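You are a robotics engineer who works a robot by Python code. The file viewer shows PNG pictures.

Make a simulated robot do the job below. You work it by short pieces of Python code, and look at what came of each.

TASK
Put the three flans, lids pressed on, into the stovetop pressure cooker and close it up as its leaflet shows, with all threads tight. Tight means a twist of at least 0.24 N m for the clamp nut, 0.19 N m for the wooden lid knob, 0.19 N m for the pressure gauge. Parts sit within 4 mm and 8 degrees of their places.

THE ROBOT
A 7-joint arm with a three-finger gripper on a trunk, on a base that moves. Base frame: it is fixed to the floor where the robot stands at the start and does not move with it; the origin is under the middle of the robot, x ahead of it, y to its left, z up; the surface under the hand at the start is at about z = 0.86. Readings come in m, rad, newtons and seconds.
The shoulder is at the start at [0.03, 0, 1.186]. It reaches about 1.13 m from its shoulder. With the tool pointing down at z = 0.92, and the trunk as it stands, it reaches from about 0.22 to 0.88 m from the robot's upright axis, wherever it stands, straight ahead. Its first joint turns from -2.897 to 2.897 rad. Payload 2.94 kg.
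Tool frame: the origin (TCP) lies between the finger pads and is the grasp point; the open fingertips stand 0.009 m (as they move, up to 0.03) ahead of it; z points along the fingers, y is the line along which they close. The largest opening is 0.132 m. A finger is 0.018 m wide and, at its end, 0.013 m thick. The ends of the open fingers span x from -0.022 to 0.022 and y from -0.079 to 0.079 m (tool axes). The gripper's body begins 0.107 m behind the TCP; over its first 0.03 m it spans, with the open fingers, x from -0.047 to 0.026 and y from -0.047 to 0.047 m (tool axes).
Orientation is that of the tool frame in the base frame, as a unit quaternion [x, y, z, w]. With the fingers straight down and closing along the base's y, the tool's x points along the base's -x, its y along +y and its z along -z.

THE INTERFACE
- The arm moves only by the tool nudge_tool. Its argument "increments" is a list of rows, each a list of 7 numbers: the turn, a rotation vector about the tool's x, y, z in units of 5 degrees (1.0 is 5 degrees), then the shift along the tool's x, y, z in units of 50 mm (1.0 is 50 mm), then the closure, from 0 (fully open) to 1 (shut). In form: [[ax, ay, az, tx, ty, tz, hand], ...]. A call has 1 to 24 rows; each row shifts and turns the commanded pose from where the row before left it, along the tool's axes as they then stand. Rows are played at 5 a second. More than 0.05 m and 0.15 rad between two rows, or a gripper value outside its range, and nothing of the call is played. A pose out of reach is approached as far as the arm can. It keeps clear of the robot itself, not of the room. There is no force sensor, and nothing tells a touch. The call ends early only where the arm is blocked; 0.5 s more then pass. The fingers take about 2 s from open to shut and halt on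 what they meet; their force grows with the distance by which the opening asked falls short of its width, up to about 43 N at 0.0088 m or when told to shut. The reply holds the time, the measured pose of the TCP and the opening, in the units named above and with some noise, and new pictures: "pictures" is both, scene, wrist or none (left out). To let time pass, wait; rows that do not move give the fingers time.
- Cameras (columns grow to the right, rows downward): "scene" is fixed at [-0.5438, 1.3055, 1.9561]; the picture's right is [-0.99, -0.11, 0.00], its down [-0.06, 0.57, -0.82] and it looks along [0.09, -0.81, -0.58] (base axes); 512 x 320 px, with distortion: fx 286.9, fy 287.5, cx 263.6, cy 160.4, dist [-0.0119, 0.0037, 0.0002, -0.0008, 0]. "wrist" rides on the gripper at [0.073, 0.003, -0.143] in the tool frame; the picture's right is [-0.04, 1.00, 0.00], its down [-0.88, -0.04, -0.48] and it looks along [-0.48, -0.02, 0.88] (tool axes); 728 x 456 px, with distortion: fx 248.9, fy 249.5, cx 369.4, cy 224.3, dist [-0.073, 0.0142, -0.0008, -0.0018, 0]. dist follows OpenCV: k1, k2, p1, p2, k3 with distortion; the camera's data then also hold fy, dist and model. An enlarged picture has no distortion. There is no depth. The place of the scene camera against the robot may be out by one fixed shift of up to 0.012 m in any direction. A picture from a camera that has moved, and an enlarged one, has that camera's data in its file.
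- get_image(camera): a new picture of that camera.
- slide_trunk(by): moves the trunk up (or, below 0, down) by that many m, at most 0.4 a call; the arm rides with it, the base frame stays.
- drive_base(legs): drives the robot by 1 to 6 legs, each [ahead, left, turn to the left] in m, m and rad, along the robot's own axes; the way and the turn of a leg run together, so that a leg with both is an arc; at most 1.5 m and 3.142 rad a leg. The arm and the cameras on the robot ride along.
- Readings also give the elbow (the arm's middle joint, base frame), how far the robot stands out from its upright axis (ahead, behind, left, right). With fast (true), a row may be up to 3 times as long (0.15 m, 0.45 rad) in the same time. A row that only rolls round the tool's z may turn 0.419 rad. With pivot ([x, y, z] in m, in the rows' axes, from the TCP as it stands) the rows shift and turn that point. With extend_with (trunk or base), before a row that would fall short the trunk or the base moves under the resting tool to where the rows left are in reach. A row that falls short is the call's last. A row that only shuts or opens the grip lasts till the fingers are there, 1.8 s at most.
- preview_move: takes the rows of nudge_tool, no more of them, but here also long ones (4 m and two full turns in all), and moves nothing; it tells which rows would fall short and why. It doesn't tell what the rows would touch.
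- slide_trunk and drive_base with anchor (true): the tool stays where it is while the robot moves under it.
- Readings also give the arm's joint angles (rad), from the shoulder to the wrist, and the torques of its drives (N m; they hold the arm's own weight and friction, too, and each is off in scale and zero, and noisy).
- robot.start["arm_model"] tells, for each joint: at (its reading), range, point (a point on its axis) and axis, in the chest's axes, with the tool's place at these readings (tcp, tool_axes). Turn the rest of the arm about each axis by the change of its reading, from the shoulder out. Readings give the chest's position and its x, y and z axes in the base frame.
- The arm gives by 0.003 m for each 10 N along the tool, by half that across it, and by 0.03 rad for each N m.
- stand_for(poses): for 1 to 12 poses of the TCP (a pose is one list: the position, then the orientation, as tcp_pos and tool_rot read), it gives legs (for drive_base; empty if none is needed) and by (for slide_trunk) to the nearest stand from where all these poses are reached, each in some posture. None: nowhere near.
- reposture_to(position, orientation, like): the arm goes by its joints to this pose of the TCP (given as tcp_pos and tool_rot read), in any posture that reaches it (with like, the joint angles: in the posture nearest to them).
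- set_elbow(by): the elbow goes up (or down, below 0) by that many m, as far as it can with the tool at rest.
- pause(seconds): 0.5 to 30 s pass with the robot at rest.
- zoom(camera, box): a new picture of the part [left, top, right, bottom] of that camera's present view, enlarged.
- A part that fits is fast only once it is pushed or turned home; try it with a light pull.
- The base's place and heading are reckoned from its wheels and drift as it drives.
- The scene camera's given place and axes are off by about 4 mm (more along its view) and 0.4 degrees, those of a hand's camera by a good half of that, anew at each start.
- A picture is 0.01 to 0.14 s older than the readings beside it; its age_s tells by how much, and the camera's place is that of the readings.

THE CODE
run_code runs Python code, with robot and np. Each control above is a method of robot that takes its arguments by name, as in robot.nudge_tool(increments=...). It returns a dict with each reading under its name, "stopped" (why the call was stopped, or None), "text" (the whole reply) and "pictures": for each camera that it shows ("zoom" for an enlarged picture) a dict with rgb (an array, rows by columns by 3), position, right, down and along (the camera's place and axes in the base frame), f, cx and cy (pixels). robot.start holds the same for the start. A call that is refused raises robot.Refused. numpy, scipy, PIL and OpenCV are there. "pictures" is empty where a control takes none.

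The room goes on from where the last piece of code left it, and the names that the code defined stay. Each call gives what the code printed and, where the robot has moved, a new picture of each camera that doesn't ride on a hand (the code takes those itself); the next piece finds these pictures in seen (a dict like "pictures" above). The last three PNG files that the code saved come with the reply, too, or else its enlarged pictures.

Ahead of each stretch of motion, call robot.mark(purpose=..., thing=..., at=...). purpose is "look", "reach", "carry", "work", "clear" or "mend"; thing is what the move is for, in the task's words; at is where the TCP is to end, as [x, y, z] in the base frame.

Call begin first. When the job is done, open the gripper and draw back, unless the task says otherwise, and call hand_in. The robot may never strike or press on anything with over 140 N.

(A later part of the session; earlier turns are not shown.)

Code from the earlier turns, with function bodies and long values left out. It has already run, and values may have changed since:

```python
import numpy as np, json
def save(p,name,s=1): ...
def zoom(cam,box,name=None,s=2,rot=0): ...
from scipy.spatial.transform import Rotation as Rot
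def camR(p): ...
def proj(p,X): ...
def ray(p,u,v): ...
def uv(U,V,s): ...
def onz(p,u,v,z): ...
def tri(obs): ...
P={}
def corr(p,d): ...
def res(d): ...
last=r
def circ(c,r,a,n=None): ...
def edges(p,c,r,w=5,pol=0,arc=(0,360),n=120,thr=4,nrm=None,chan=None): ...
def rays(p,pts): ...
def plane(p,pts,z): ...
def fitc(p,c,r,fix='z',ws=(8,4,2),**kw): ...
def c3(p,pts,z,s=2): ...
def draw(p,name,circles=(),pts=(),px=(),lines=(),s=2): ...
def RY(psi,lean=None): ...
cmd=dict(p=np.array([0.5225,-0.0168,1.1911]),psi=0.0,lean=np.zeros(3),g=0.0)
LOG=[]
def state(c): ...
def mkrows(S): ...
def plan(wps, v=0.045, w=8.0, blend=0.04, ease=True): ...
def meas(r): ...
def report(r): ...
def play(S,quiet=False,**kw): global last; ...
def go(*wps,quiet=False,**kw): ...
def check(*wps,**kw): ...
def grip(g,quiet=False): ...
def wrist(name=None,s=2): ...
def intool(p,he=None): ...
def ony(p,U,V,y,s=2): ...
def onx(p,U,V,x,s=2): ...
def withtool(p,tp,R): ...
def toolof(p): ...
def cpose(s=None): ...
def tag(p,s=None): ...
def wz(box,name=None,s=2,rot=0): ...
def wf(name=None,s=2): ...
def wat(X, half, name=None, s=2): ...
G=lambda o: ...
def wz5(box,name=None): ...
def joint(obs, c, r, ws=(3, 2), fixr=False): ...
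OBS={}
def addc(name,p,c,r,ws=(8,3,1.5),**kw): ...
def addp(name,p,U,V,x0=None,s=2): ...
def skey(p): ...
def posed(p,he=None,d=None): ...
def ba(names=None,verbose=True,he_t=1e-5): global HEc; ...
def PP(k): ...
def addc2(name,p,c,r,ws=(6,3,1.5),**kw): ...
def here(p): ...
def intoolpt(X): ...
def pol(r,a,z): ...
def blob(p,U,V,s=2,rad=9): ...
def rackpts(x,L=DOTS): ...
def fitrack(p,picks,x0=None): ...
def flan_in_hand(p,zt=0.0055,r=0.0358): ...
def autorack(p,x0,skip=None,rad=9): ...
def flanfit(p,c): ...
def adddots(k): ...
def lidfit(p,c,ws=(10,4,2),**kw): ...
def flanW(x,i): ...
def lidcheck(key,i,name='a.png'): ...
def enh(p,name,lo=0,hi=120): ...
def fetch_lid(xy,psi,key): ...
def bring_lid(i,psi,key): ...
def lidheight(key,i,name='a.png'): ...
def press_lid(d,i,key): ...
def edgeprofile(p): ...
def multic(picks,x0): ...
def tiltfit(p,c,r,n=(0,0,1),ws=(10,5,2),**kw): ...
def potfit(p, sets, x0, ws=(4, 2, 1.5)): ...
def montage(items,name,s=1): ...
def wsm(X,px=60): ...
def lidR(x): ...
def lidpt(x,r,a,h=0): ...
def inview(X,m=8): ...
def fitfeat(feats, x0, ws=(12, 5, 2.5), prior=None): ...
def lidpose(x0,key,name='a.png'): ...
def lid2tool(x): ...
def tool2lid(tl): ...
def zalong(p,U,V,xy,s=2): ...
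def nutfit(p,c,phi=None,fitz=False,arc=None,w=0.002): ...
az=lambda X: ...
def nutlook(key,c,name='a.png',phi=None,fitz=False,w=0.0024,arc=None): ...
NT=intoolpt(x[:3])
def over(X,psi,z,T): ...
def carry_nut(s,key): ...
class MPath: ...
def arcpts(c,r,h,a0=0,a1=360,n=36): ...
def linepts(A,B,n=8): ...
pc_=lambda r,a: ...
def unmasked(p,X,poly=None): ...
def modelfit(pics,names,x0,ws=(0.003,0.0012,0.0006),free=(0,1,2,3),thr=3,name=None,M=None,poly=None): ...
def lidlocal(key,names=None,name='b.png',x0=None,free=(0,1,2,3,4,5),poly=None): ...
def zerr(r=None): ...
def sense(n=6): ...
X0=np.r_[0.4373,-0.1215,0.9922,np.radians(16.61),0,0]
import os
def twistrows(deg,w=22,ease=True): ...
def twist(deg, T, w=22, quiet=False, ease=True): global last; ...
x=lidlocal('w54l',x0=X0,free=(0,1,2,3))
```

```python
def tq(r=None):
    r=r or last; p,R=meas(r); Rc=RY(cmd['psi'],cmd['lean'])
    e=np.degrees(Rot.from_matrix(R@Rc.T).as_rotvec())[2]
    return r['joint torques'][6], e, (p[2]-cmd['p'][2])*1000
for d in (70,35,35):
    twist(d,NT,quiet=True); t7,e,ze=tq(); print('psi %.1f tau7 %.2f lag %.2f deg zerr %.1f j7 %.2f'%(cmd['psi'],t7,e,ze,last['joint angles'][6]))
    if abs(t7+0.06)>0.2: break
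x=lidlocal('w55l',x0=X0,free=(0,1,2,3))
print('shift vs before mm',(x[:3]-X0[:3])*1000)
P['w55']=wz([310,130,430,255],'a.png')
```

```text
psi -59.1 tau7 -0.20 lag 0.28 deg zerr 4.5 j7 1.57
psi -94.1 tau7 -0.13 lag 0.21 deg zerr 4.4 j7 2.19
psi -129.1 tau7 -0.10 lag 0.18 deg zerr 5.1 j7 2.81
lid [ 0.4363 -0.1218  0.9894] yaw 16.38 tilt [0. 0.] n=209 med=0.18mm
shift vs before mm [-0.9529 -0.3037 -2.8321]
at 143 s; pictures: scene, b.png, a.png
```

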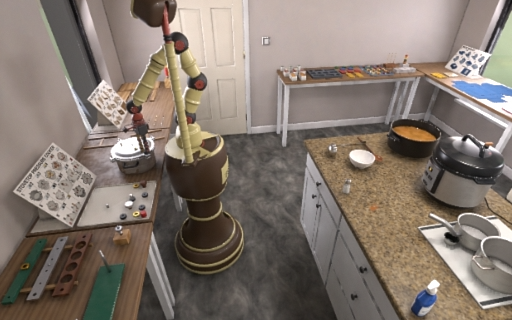

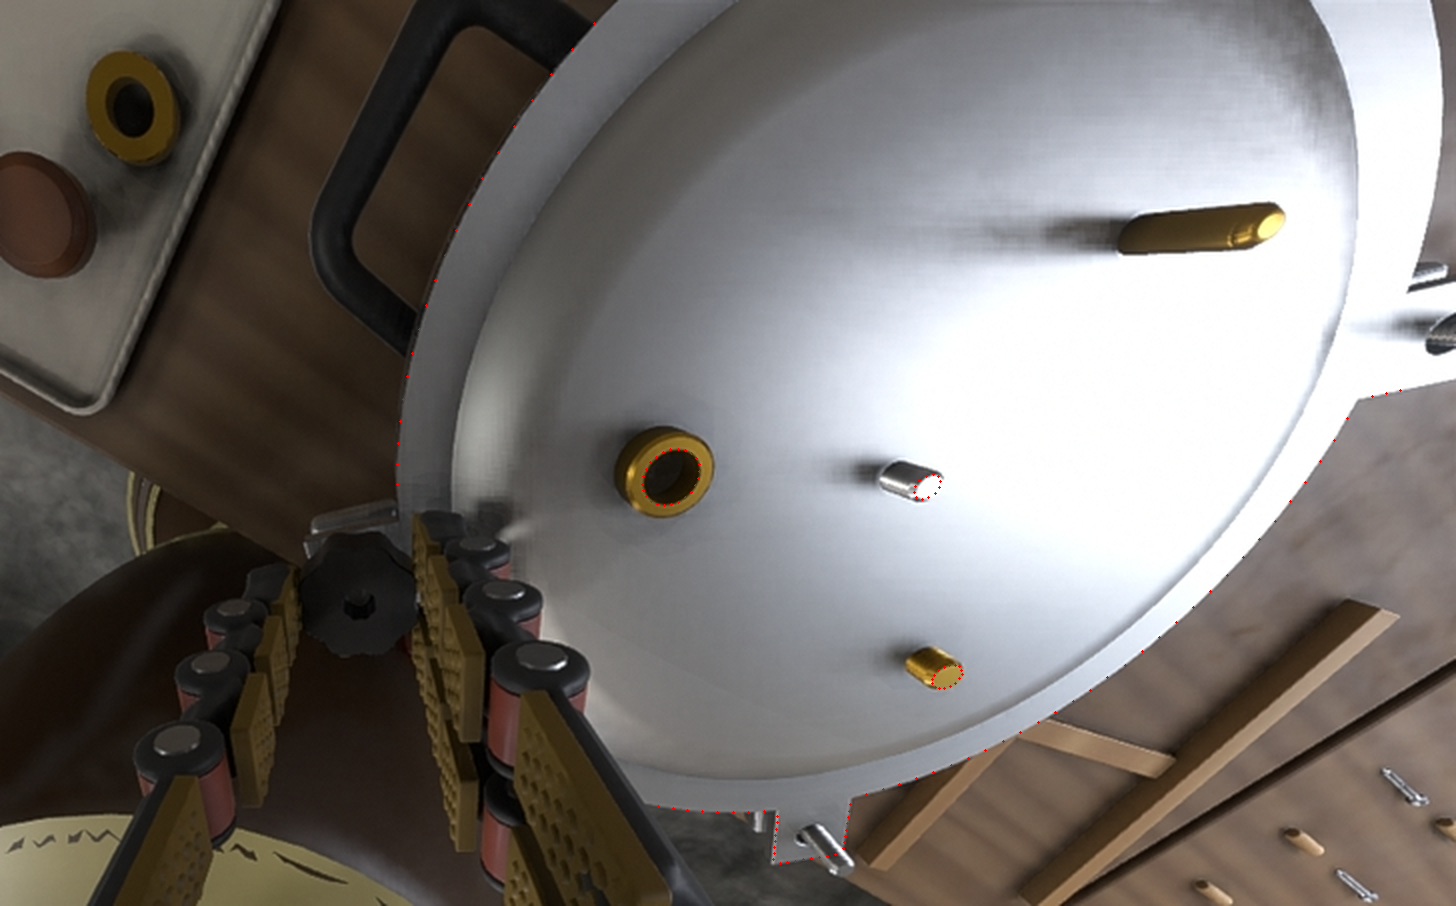

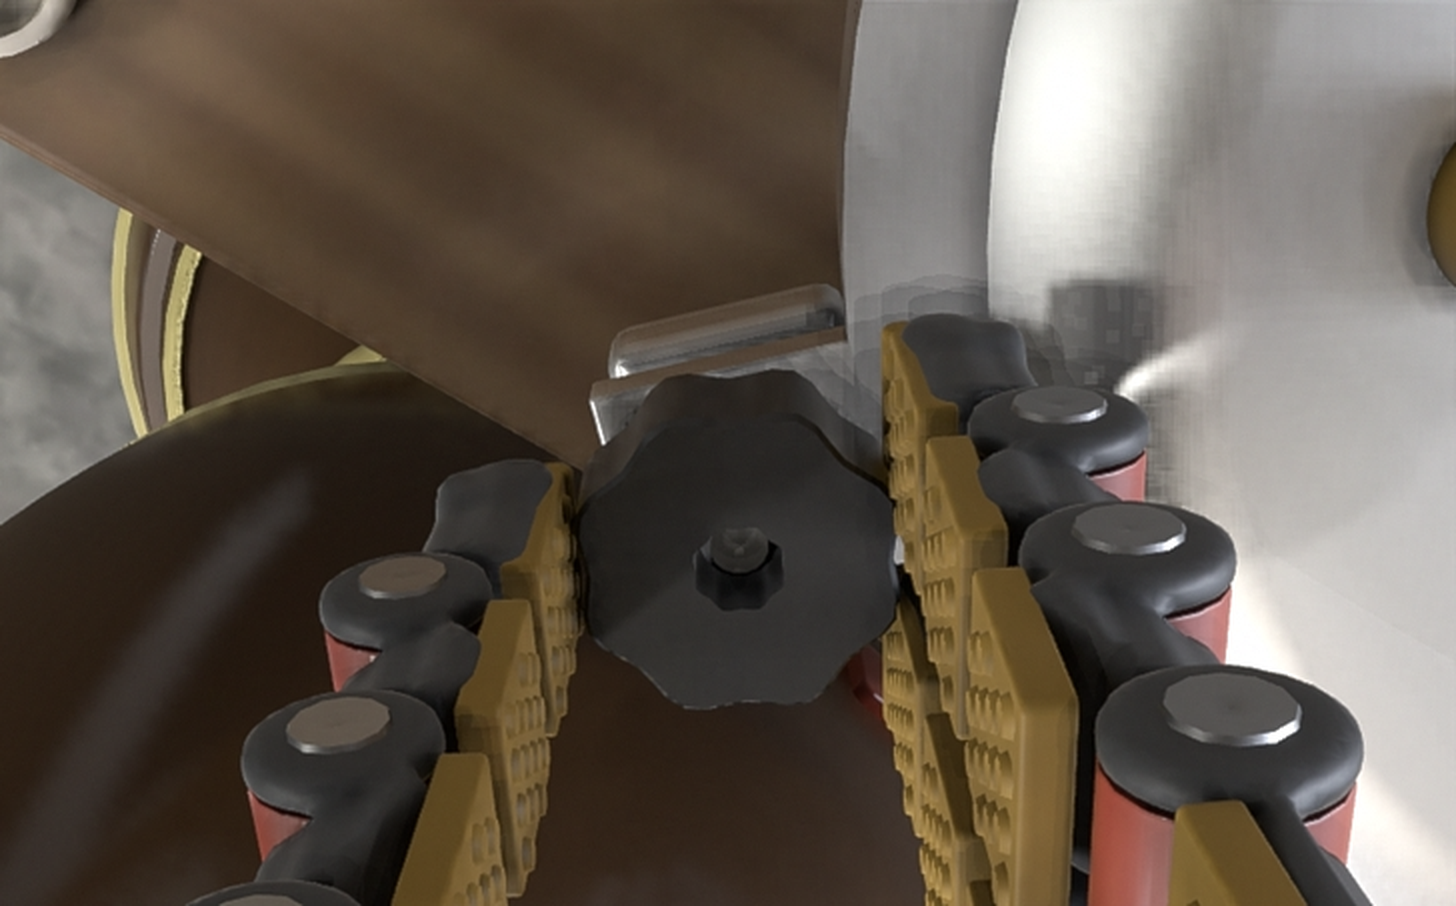

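```python
def rowsplay(rows,T,quiet=True):
    # rows in tool axes about pivot T (xy only); keeps cmd up to date
    global last
    piv=np.array([float(T[0]),float(T[1]),0.0])
    r=robot.nudge_tool(increments=[[float(v) for v in q] for q in rows],pivot=[float(v) for v in piv]); last=r
    c=cmd['p']+RY(cmd['psi'],cmd['lean'])@piv
    for q in rows:
        c=c+RY(cmd['psi'],cmd['lean'])@(np.array(q[3:6])*0.05); cmd['psi']-=q[2]*5; cmd['g']=float(q[6])
    cmd['p']=c-RY(cmd['psi'],cmd['lean'])@piv
    LOG.append((state(cmd),{k:v for k,v in r.items() if k not in('pictures',)}))
    if r['stopped'] or 'short' in r['text']:
        print(r['text']); report(r); raise RuntimeError('stopped')
    if not quiet: report(r)
    return r
def rollrows(deg,g,w=23.5,dz=0.0):
    # roll by deg (clockwise +); dz (down +) rides on the first, slow row
    s=np.sign(deg); a=abs(deg)
    if a<=8.4: return [[0,0,deg/5,0,0,dz/0.05,g]]
    if a<=16.8: return [[0,0,deg/10,0,0,dz/0.05,g],[0,0,deg/10,0,0,0,g]]
    first=8.4; rest=a-first; n=int(np.ceil(rest/w+0.5)); wt=np.ones(n); wt[-1]=0.5 if n>1 else 1
    st=rest*wt/wt.sum()
    return [[0,0,s*first/5,0,0,dz/0.05,g]]+[[0,0,s*v/5,0,0,0,g] for v in st]
def rewind(T,deg,o,gclose,up=0.0):
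    rows=[]
    if abs(up)>1e-5: rows.append([0,0,0,0,0,-up/0.05,cmd['g']])
    rows.append([0,0,0,0,0,0,G(o)]); rows+=rollrows(-deg,G(o)); rows.append([0,0,0,0,0,0,gclose])
    return rowsplay(rows,T)
def status(tag_=''):
    t7,e,ze=tq(); print(tag_,'t=%.1f psi %.1f tau7 %.2f lag %.2f zerr %.1f z %.4f j7 %.2f open %.4f'%(last['clock'],cmd['psi'],t7,e,ze,cmd['p'][2],last['joint angles'][6],last['opening'])); return t7,e
def turn(T,deg,dz=0.0,w=23.5):
    rowsplay(rollrows(deg,cmd['g'],w,dz),T); return status('turn %d'%deg)
rewind(NT,322,0.042,G(0.021),up=0.003); status('regrip')
P['w56']=wz([310,130,430,255],'b.png')
for i,d in enumerate((110,105,105)):
    t7,e=turn(NT,d,dz=0.002 if i==0 else 0)
    if abs(t7+0.08)>0.22 or e>0.6: break
x=lidlocal('w57l',x0=X0,free=(0,1,2,3),name='c.png'); os.remove('c.png')
print('shift vs before mm',(x[:3]-X0[:3])*1000)
P['w57']=wz([310,130,430,255],'a.png')
```

```text
regrip t=148.3 psi 192.9 tau7 -0.06 lag 0.07 zerr 1.5 z 1.0340 j7 -2.81 open 0.0320
turn 110 t=149.9 psi 82.9 tau7 -0.10 lag 0.21 zerr 3.9 z 1.0320 j7 -0.91 open 0.0320
turn 105 t=151.4 psi -22.1 tau7 -0.06 lag 0.09 zerr 4.2 z 1.0320 j7 0.92 open 0.0320
turn 105 t=153.0 psi -127.1 tau7 -0.08 lag 0.08 zerr 3.9 z 1.0320 j7 2.77 open 0.0320
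lid [ 0.4364 -0.1217  0.9904] yaw 16.32 tilt [0. 0.] n=207 med=0.14mm
shift vs before mm [-0.8808 -0.1999 -1.7846]
at 153 s; pictures: scene, b.png, a.png
```

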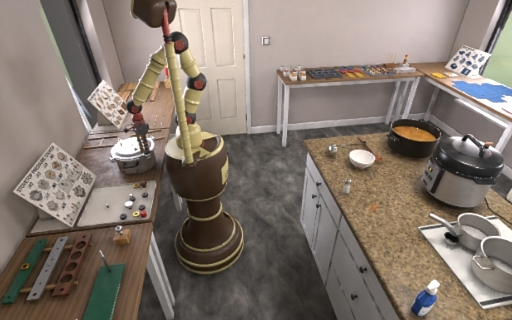

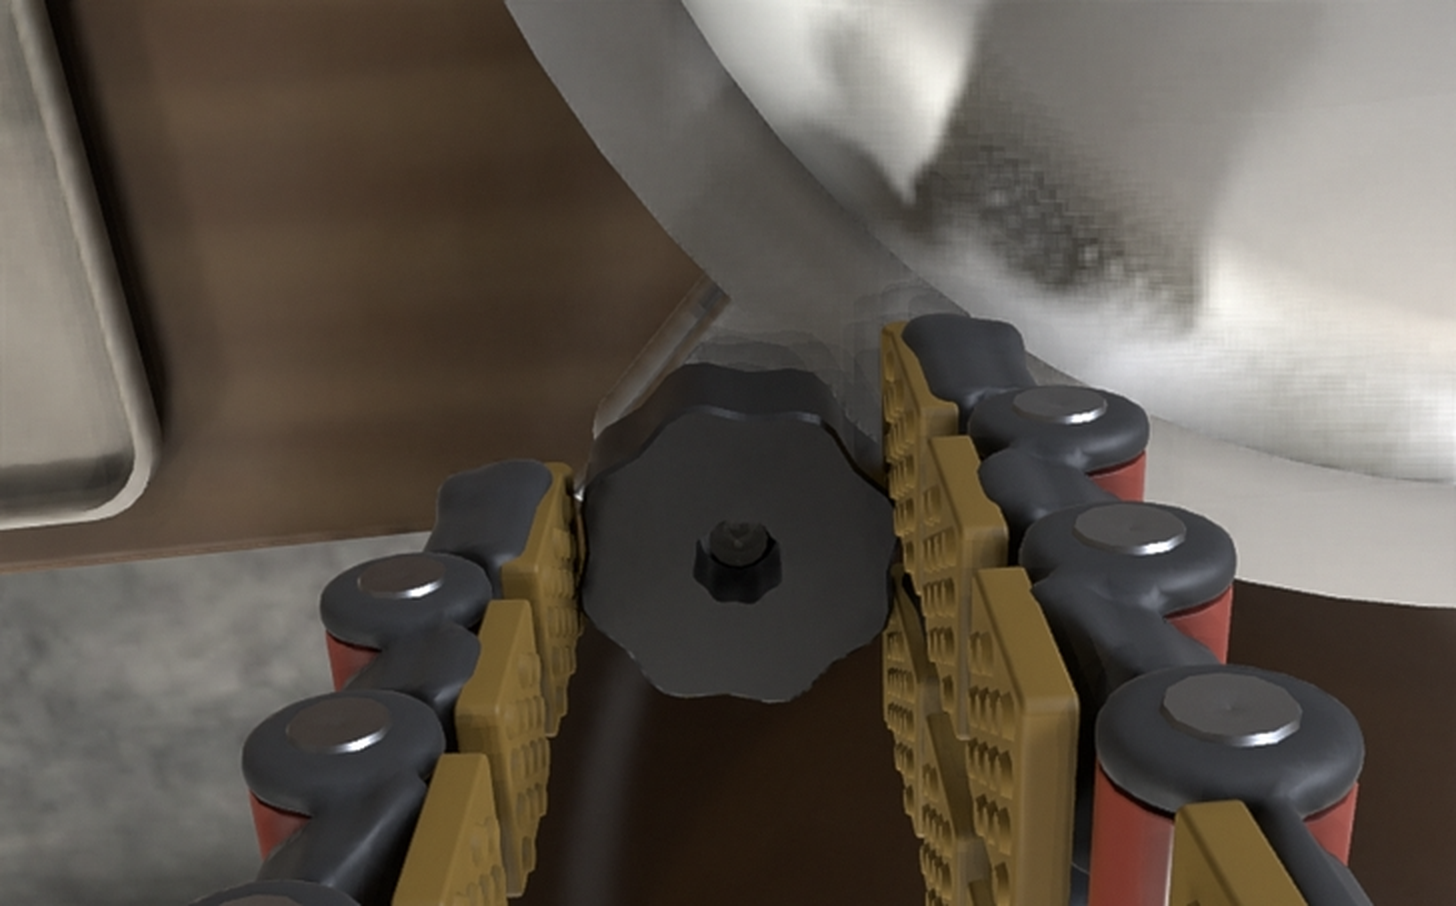

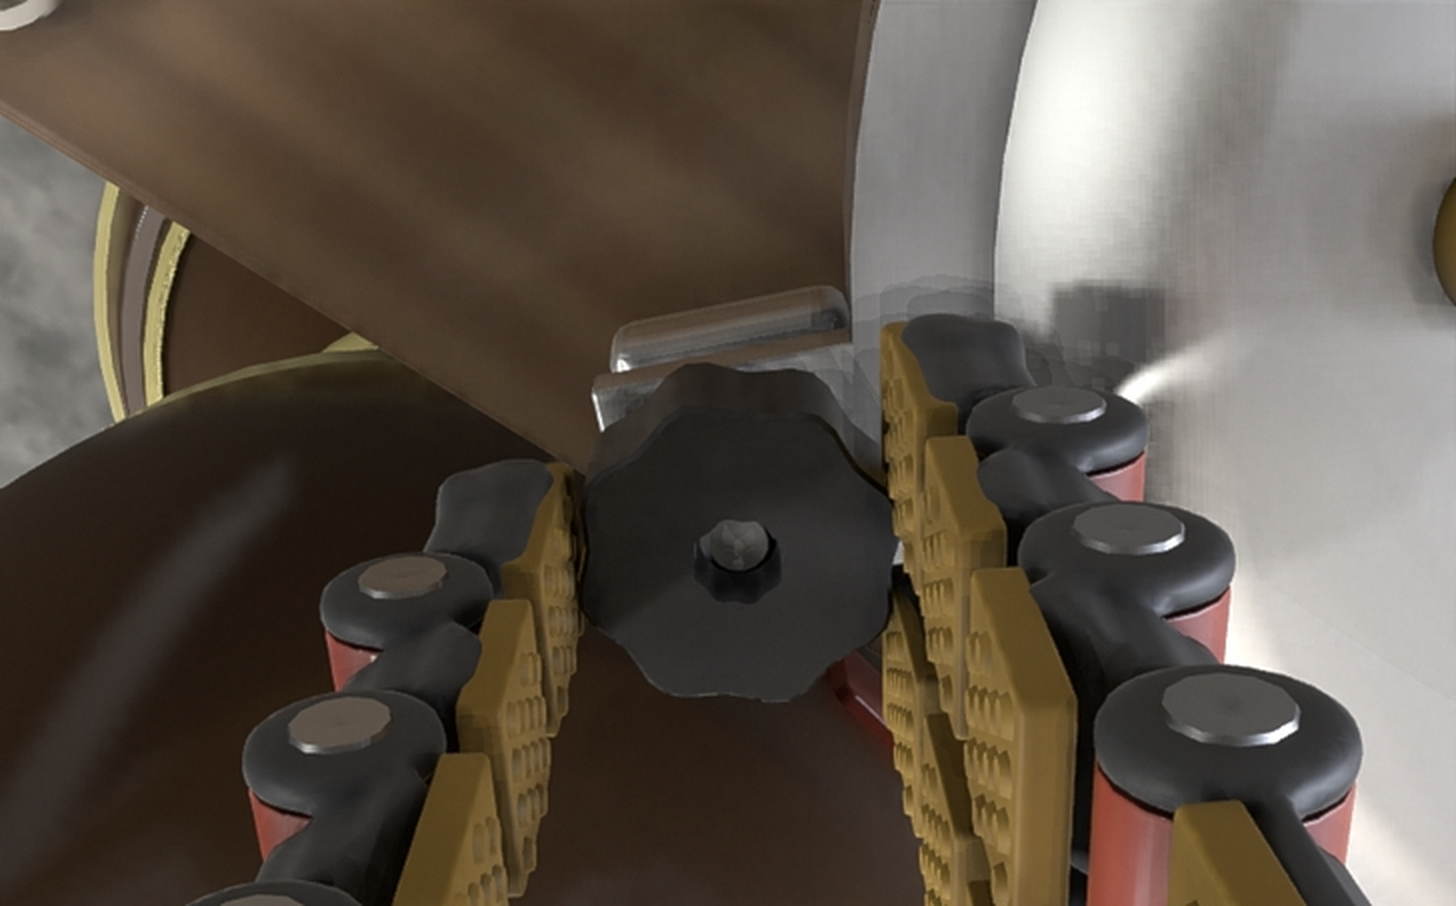

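```python
rewind(NT,320,0.042,G(0.021),up=0.001); status('regrip')
P['w58']=wz([340,180,400,225])
for i,d in enumerate((160,160)):
    t7,e=turn(NT,d,dz=0.002 if i==0 else 0)
    if abs(t7+0.08)>0.22 or e>0.6: break
x=lidlocal('w59l',x0=X0,free=(0,1,2,3),name='c.png'); os.remove('c.png')
print('shift vs before mm',(x[:3]-X0[:3])*1000)
P['w59']=wz([310,130,430,255],'a.png')
```

```text
regrip t=158.2 psi 192.9 tau7 -0.03 lag 0.07 zerr 2.9 z 1.0330 j7 -2.81 open 0.0320
turn 160 t=160.2 psi 32.9 tau7 -0.02 lag -0.01 zerr 3.3 z 1.0310 j7 -0.04 open 0.0320
turn 160 t=162.3 psi -127.1 tau7 -0.02 lag -0.02 zerr 3.0 z 1.0310 j7 2.77 open 0.0320
lid [ 0.4367 -0.1208  0.991 ] yaw 16.54 tilt [0. 0.] n=216 med=0.15mm
shift vs before mm [-0.6333  0.6927 -1.2455]
at 162 s; pictures: scene, a.png
```

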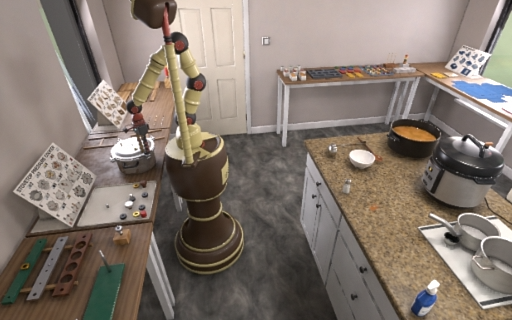

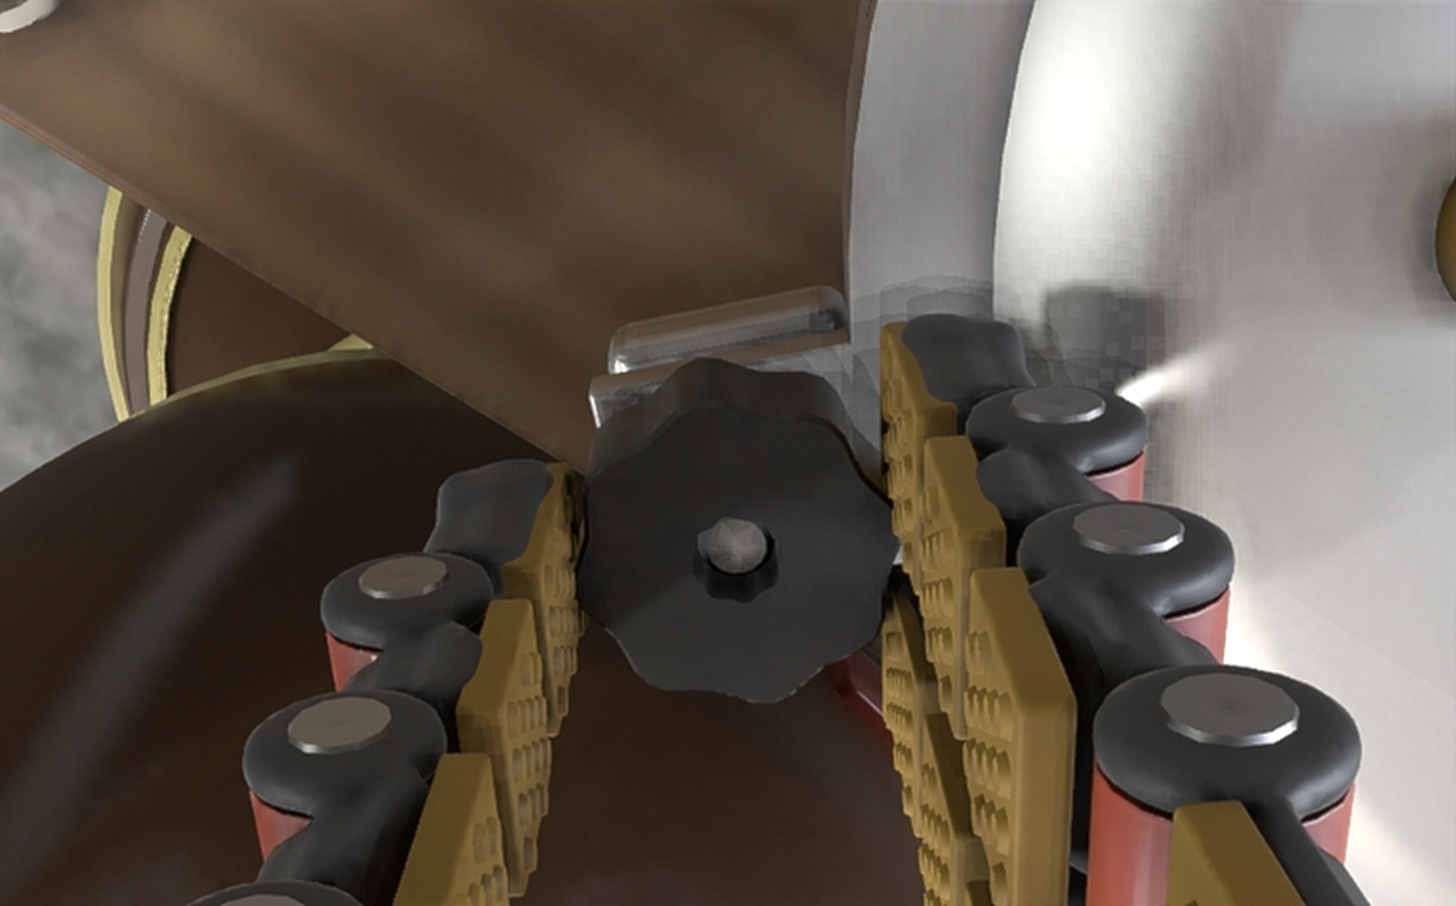

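```python
rewind(NT,320,0.042,G(0.021),up=0.0); status('regrip')
P['w60']=wz([310,130,430,255],'b.png')
for i,d in enumerate((110,105,105)):
    t7,e=turn(NT,d,dz=0.002 if i==0 else 0)
    if abs(t7+0.06)>0.2 or e>0.5: break
x=lidlocal('w61l',x0=X0,free=(0,1,2,3),name='c.png'); os.remove('c.png')
print('shift vs before mm',(x[:3]-X0[:3])*1000)
P['w61']=wz([310,130,430,255],'a.png')
```

```text
regrip t=167.4 psi 192.9 tau7 -0.11 lag -0.04 zerr 2.3 z 1.0310 j7 -2.81 open 0.0316
turn 110 t=169.0 psi 82.9 tau7 -0.02 lag 0.29 zerr 4.0 z 1.0290 j7 -0.92 open 0.0316
turn 105 t=170.6 psi -22.1 tau7 -0.01 lag 0.31 zerr 2.6 z 1.0290 j7 0.92 open 0.0316
turn 105 t=172.2 psi -127.1 tau7 -0.10 lag 0.23 zerr 3.6 z 1.0290 j7 2.77 open 0.0316
lid [ 0.4366 -0.1209  0.9907] yaw 16.15 tilt [0. 0.] n=201 med=0.20mm
shift vs before mm [-0.7403  0.6162 -1.5311]
at 172 s; pictures: scene, b.png, a.png
```

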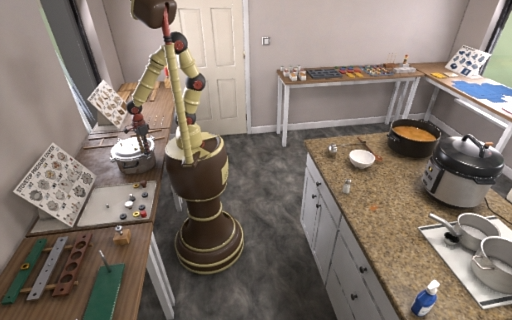

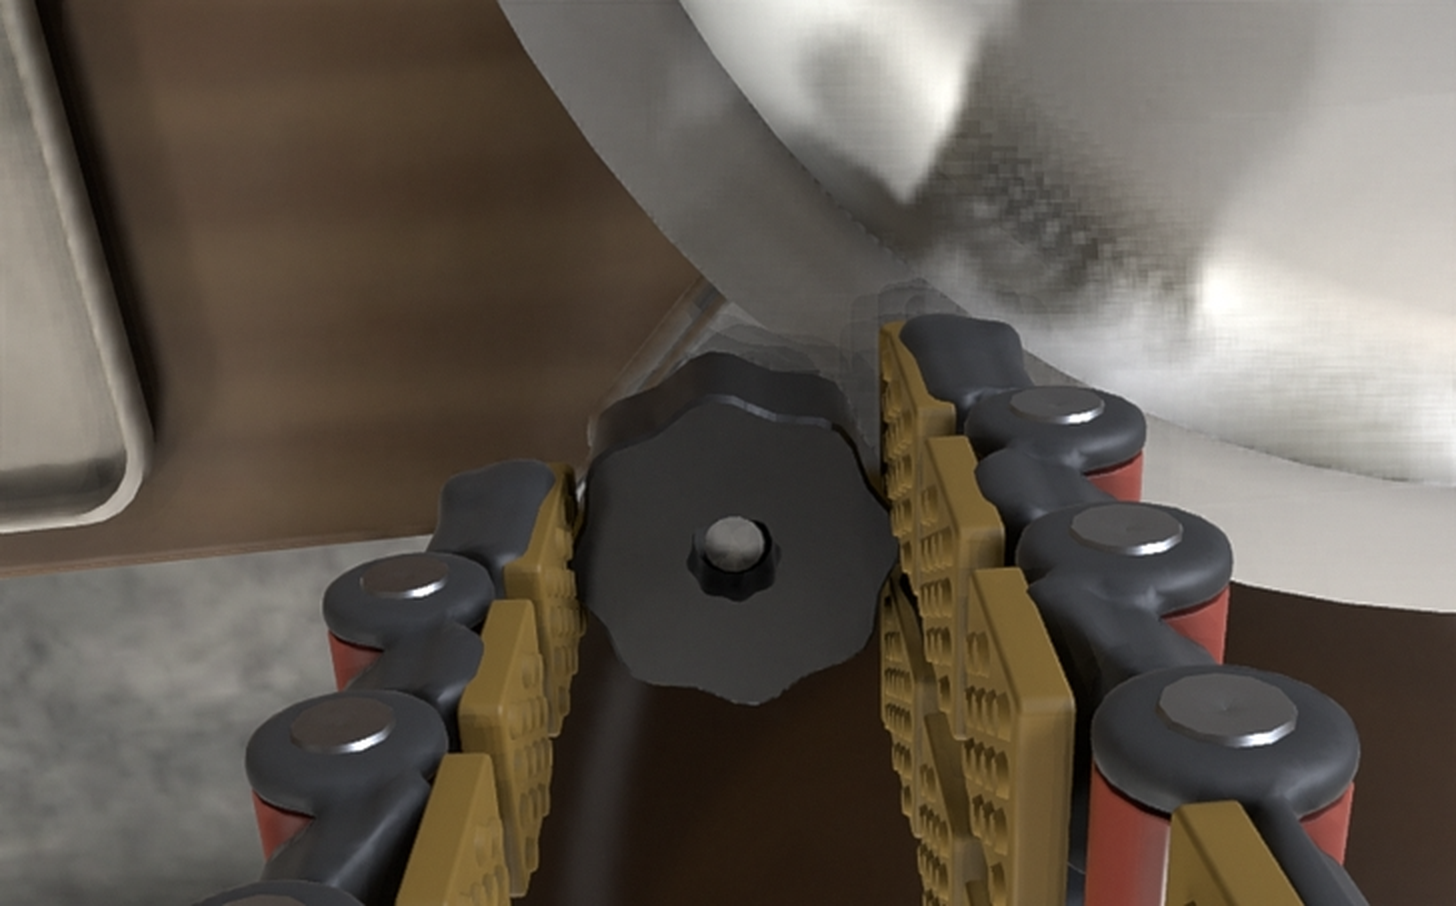

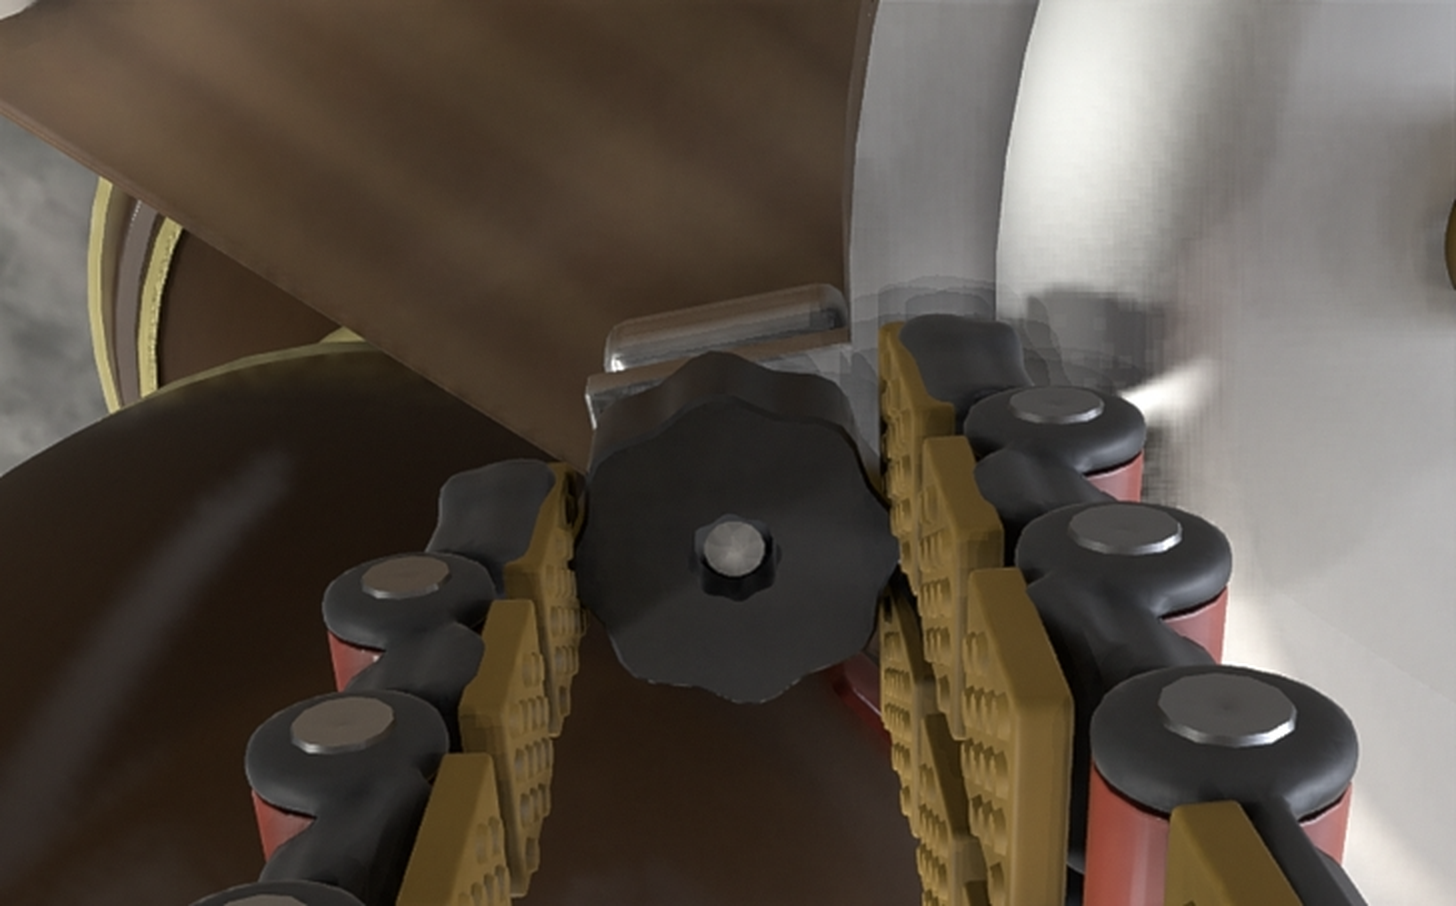

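```python
rewind(NT,320,0.042,G(0.021),up=0.002); status('regrip')
P['w62']=wz([310,130,430,255],'b.png')
for i,d in enumerate((80,60,60,60,60)):
    t7,e=turn(NT,d,dz=0.0015 if i==0 else 0)
    if abs(t7+0.06)>0.2 or e>0.55: break
x=lidlocal('w63l',x0=X0,free=(0,1,2,3),name='c.png'); os.remove('c.png')
print('shift vs before mm',(x[:3]-X0[:3])*1000)
P['w63']=wz([310,130,430,255],'a.png')
```

```text
regrip t=177.4 psi 192.9 tau7 -0.07 lag 0.07 zerr 1.3 z 1.0310 j7 -2.82 open 0.0311
turn 80 t=178.8 psi 112.9 tau7 -0.12 lag 0.20 zerr 3.6 z 1.0295 j7 -1.44 open 0.0311
turn 60 t=179.9 psi 52.9 tau7 0.10 lag -0.18 zerr 2.4 z 1.0295 j7 -0.40 open 0.0311
turn 60 t=181.1 psi -7.1 tau7 0.06 lag -0.01 zerr 3.4 z 1.0295 j7 0.66 open 0.0311
turn 60 t=182.3 psi -67.1 tau7 -0.02 lag 0.26 zerr 2.9 z 1.0295 j7 1.71 open 0.0311
turn 60 t=183.4 psi -127.1 tau7 0.66 lag 1.51 zerr 2.5 z 1.0295 j7 2.75 open 0.0316
lid [ 0.4337 -0.1239  0.9924] yaw 15.00 tilt [0. 0.] n=132 med=0.13mm
shift vs before mm [-3.5635 -2.3751  0.1697]
at 183 s; pictures: scene, b.png, a.png
```

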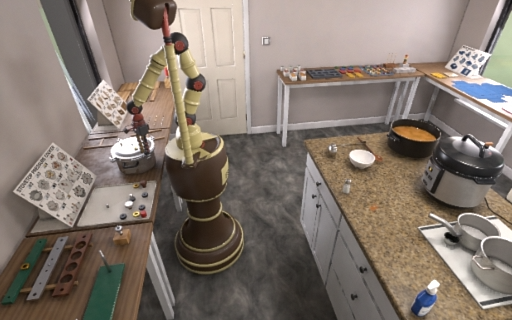

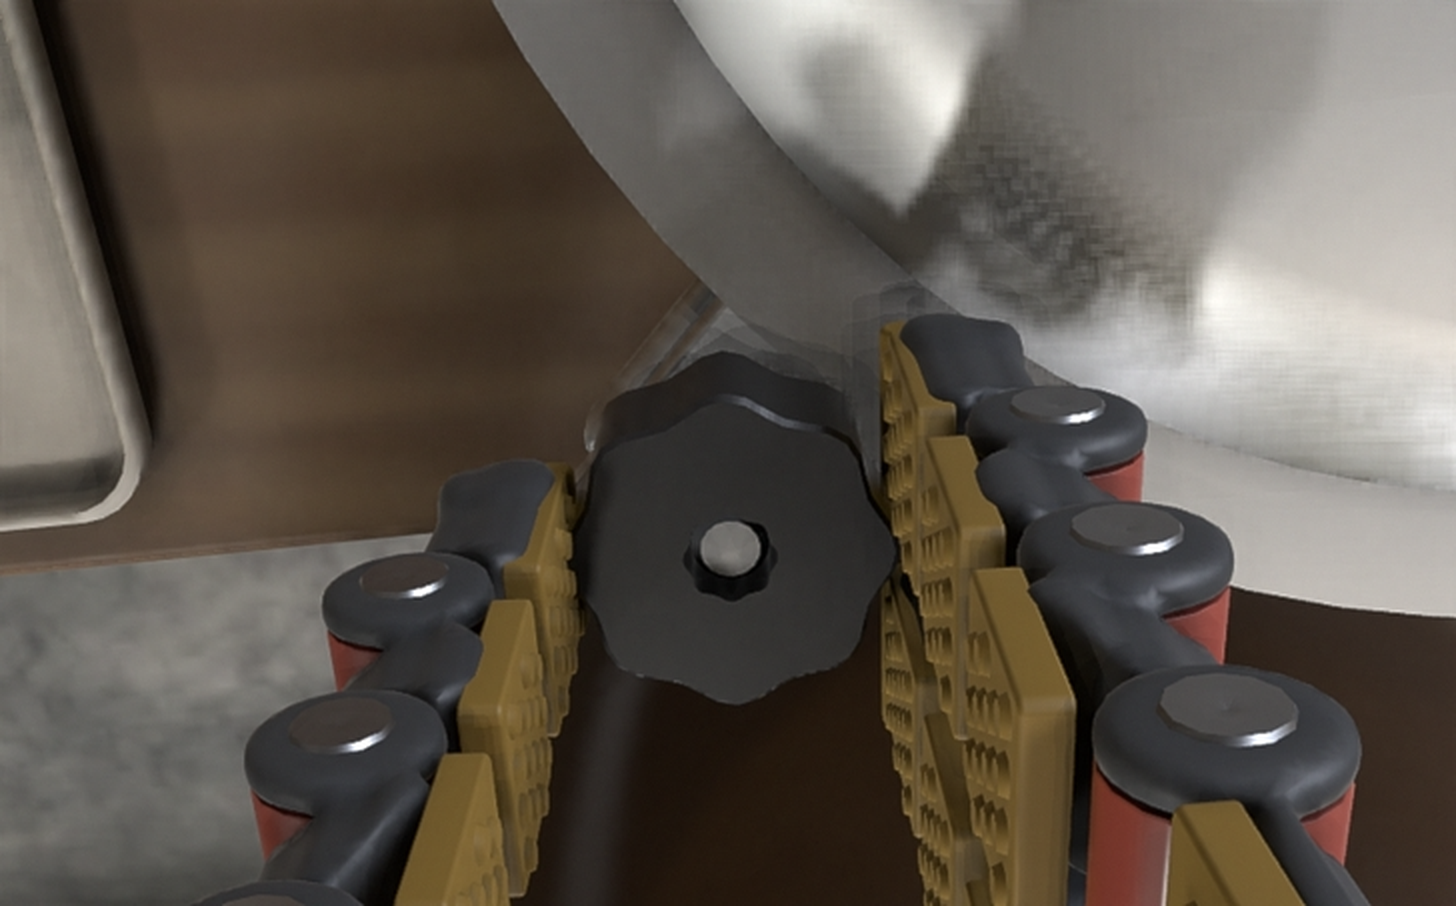

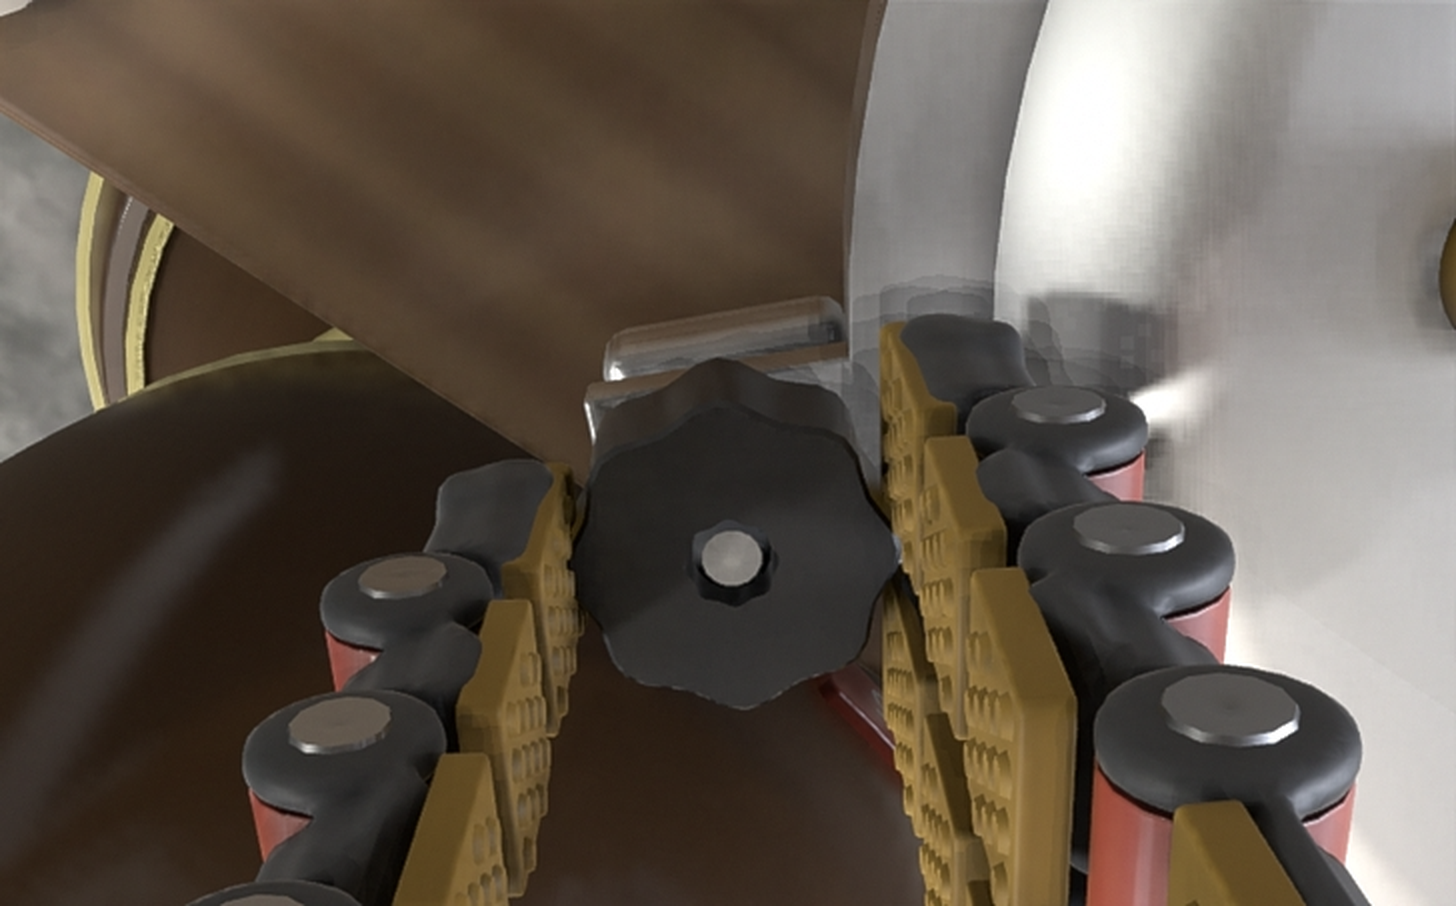

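```python
def leave(o=0.042):
    robot.mark(purpose='clear',thing='clamp nut',at=[float(cmd['p'][0]),float(cmd['p'][1]),1.08])
    grip(G(o),quiet=True)
def reach_nut(k,psi,key,zt=1.09):
    c=OBS[k]['x0'][:3]; tg=over(c,psi,0.945,NT)
    robot.mark(purpose='reach',thing='clamp nut',at=[tg[0],tg[1],0.9022])
    p0=cmd['p'].copy(); d=psi-cmd['psi']
    go(dict(z=zt,psi=cmd['psi']+0.12*d,b=0.03),dict(p=[tg[0],tg[1]-0.02,zt-0.01],psi=cmd['psi']+0.75*d,g=G(0.044),b=0.08),dict(p=[tg[0],tg[1],0.98],psi=psi-0.03*d,b=0.02),dict(p=tg,psi=psi))
    return nutlook(key,c)
leave(); 
x=lidlocal('w64l',x0=X0,free=(0,1,2,3),name='c.png'); os.remove('c.png')
xn=reach_nut('n2',16.4,'w65'); P['w65f']=wf('w.png')
```

```text
lid [ 0.4366 -0.1212  0.9943] yaw 16.34 tilt [0. 0.] n=155 med=0.20mm
t=189.4 tcp [0.2462 0.1761 0.947 ] err mm [-2.1  0.3  2. ] rot err deg [-0.03  0.23 -0.19] psi 16.4 g 0.667 open 0.0437 
   q [-1.159, 0.0, 0.627, 2.023, 0.007, 0.49, 0.871] tau [0.72, -21.29, -22.99, -8.64, 0.05, -0.01, -0.08]
nut [0.2483 0.1757 0.8849] phi 39.4 score 3.72 in tool [-0.0001 -0.0001  0.0601]
at 189 s; pictures: scene, a.png, w.png
```

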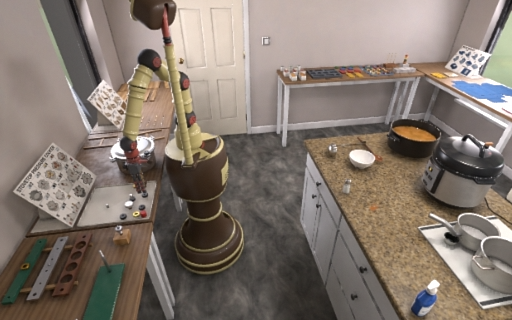

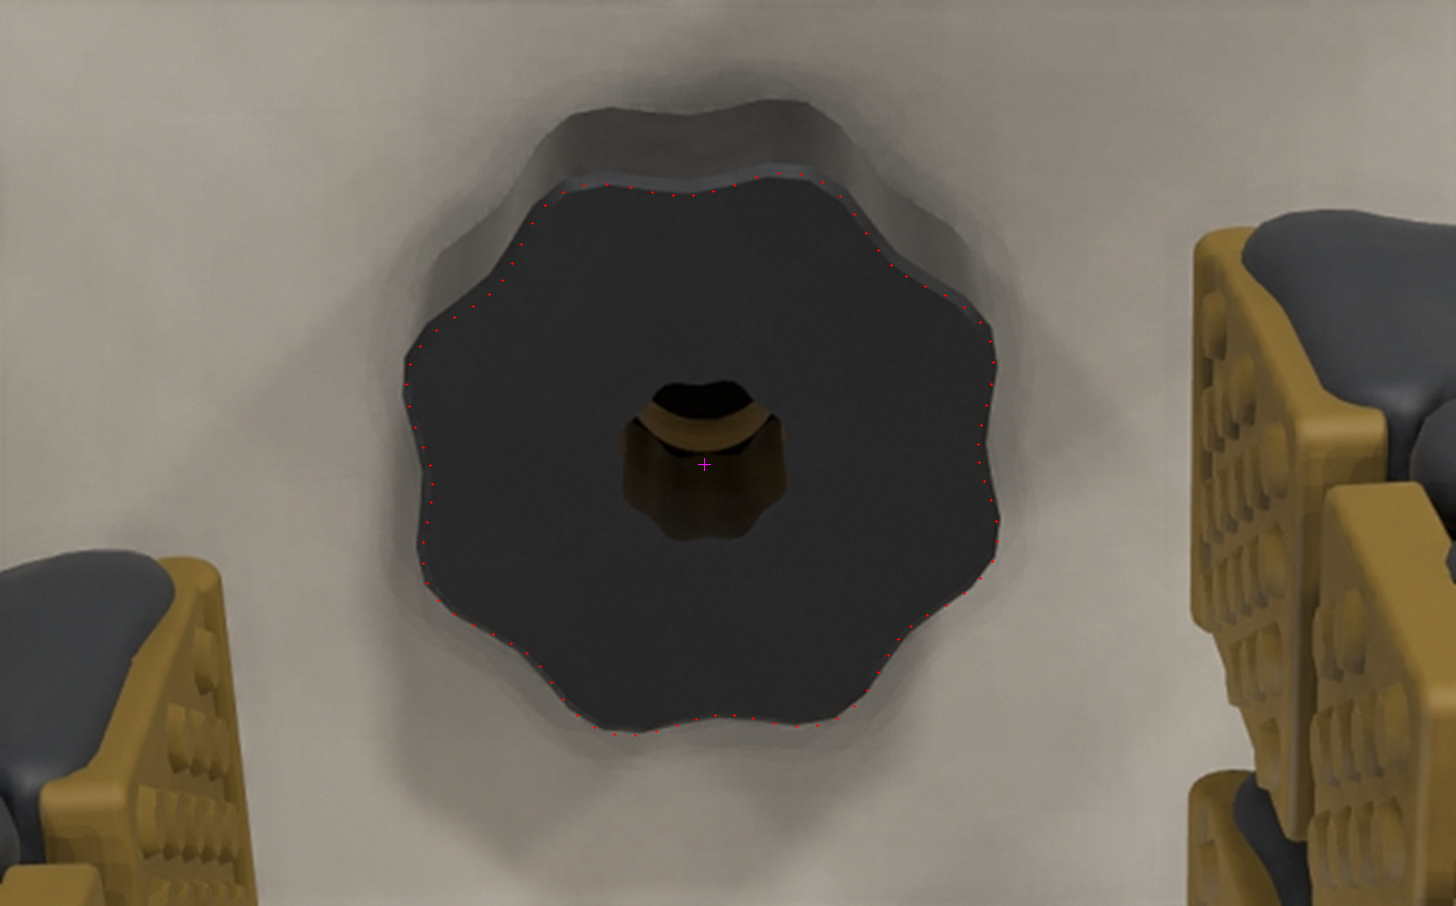

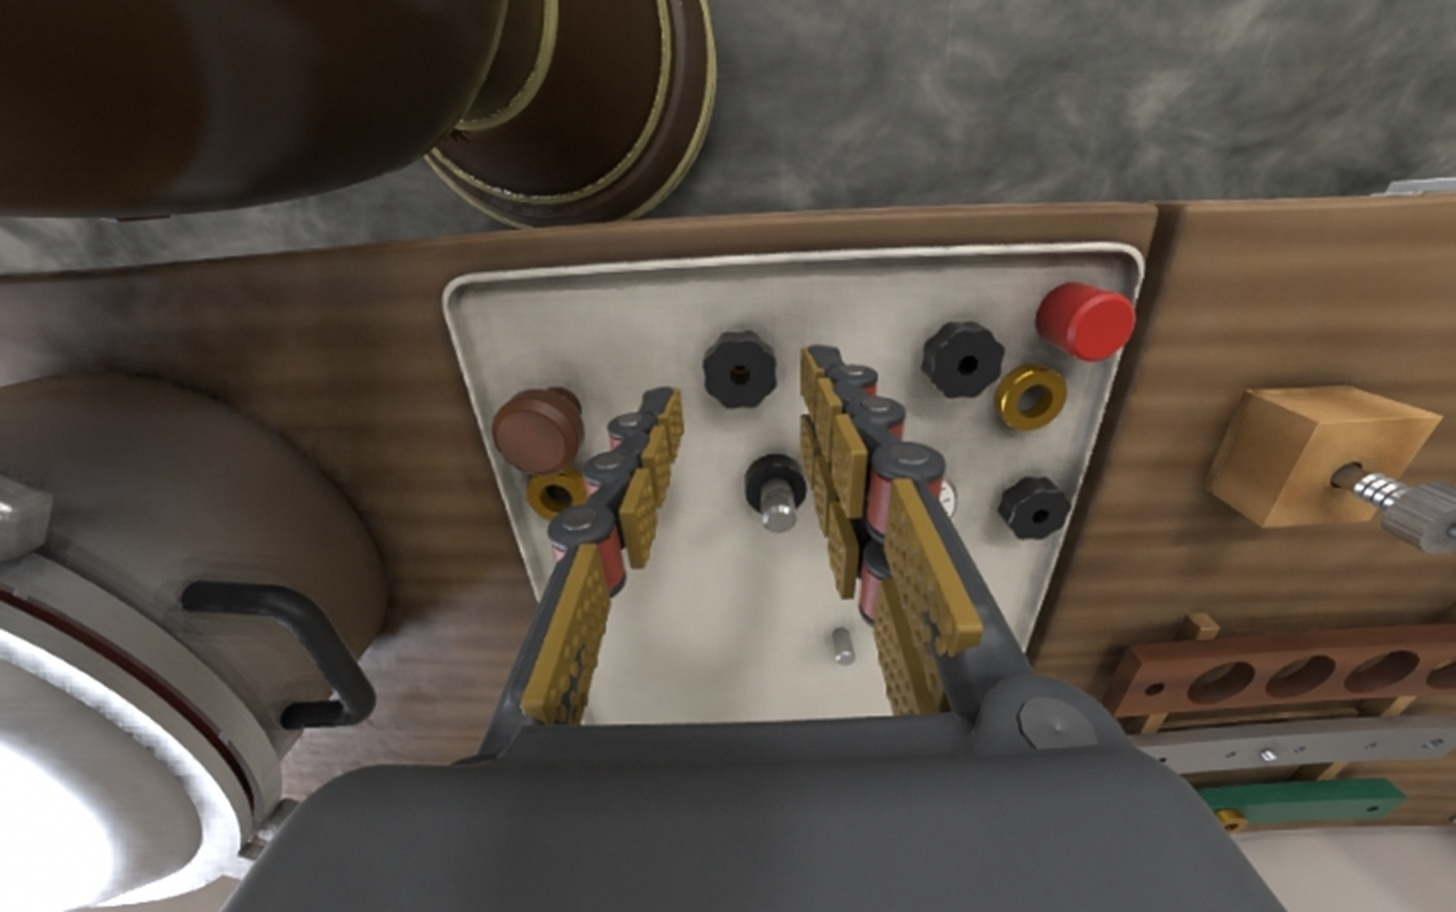

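```python
P['w65_cap']=wz([500,130,590,190]); P['w65_knob']=wz([230,185,320,265]); P['w65_reg']=wz([350,215,440,275]); P['w65_r2']=wz([470,165,560,225])
def pick_nut(x,key):
    global NT2
    psi=cmd['psi']+(((np.degrees(x[3])-22.5-cmd['psi'])+22.5)%45-22.5)*0
    tg=over(x,psi,0.9022,NT)
    go(dict(p=[tg[0],tg[1],0.92],v=0.025,b=0.008),dict(p=tg,v=0.015),quiet=True); grip(G(0.021))
pick_nut(xn,'w66')
carry_nut('C','w67')
t,R=cpose(); xh=nutlook('w67n',t+R@NT,name='c.png',w=0.0016)
x=lidlocal('w67l',x0=X0,free=(0,1,2,3))
sC=lidpt(x,0.142,315,0.0185); print('stud',sC,'d mm',(sC-xh[:3])*1000)
```

```text
t=191.8 tcp [0.2472 0.1734 0.9045] err mm [-1.8 -1.4  2.3] rot err deg [-0.15  0.21  0.15] psi 16.4 g 0.841 open 0.0320 
   q [-1.154, 0.07, 0.682, 1.997, 0.01, 0.394, 0.855] tau [0.21, -23.0, -22.79, -7.53, -0.06, -0.05, -0.04]
t=196.4 tcp [ 0.5584 -0.1872  1.1066] err mm [-3.6  0.9  1.6] rot err deg [-0.13 -0.1  -0.16] psi 162.4 g 0.841 open 0.0320 
   q [-0.007, -0.03, 0.417, 1.843, 0.0, 0.908, -2.827] tau [1.22, -22.16, -25.52, -13.44, -0.13, -0.07, -0.11]
nut [ 0.562  -0.1891  1.088 ] phi 5.7 score 4.21 in tool [0.0003 0.001  0.017 ]
lid [ 0.4358 -0.1231  0.9935] yaw 16.65 tilt [0. 0.] n=116 med=0.11mm
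stud [ 0.5608 -0.1905  1.012 ] d mm [ -1.1468  -1.3628 -76.0518]
at 196 s; pictures: scene, a.png, c.png, b.png
```

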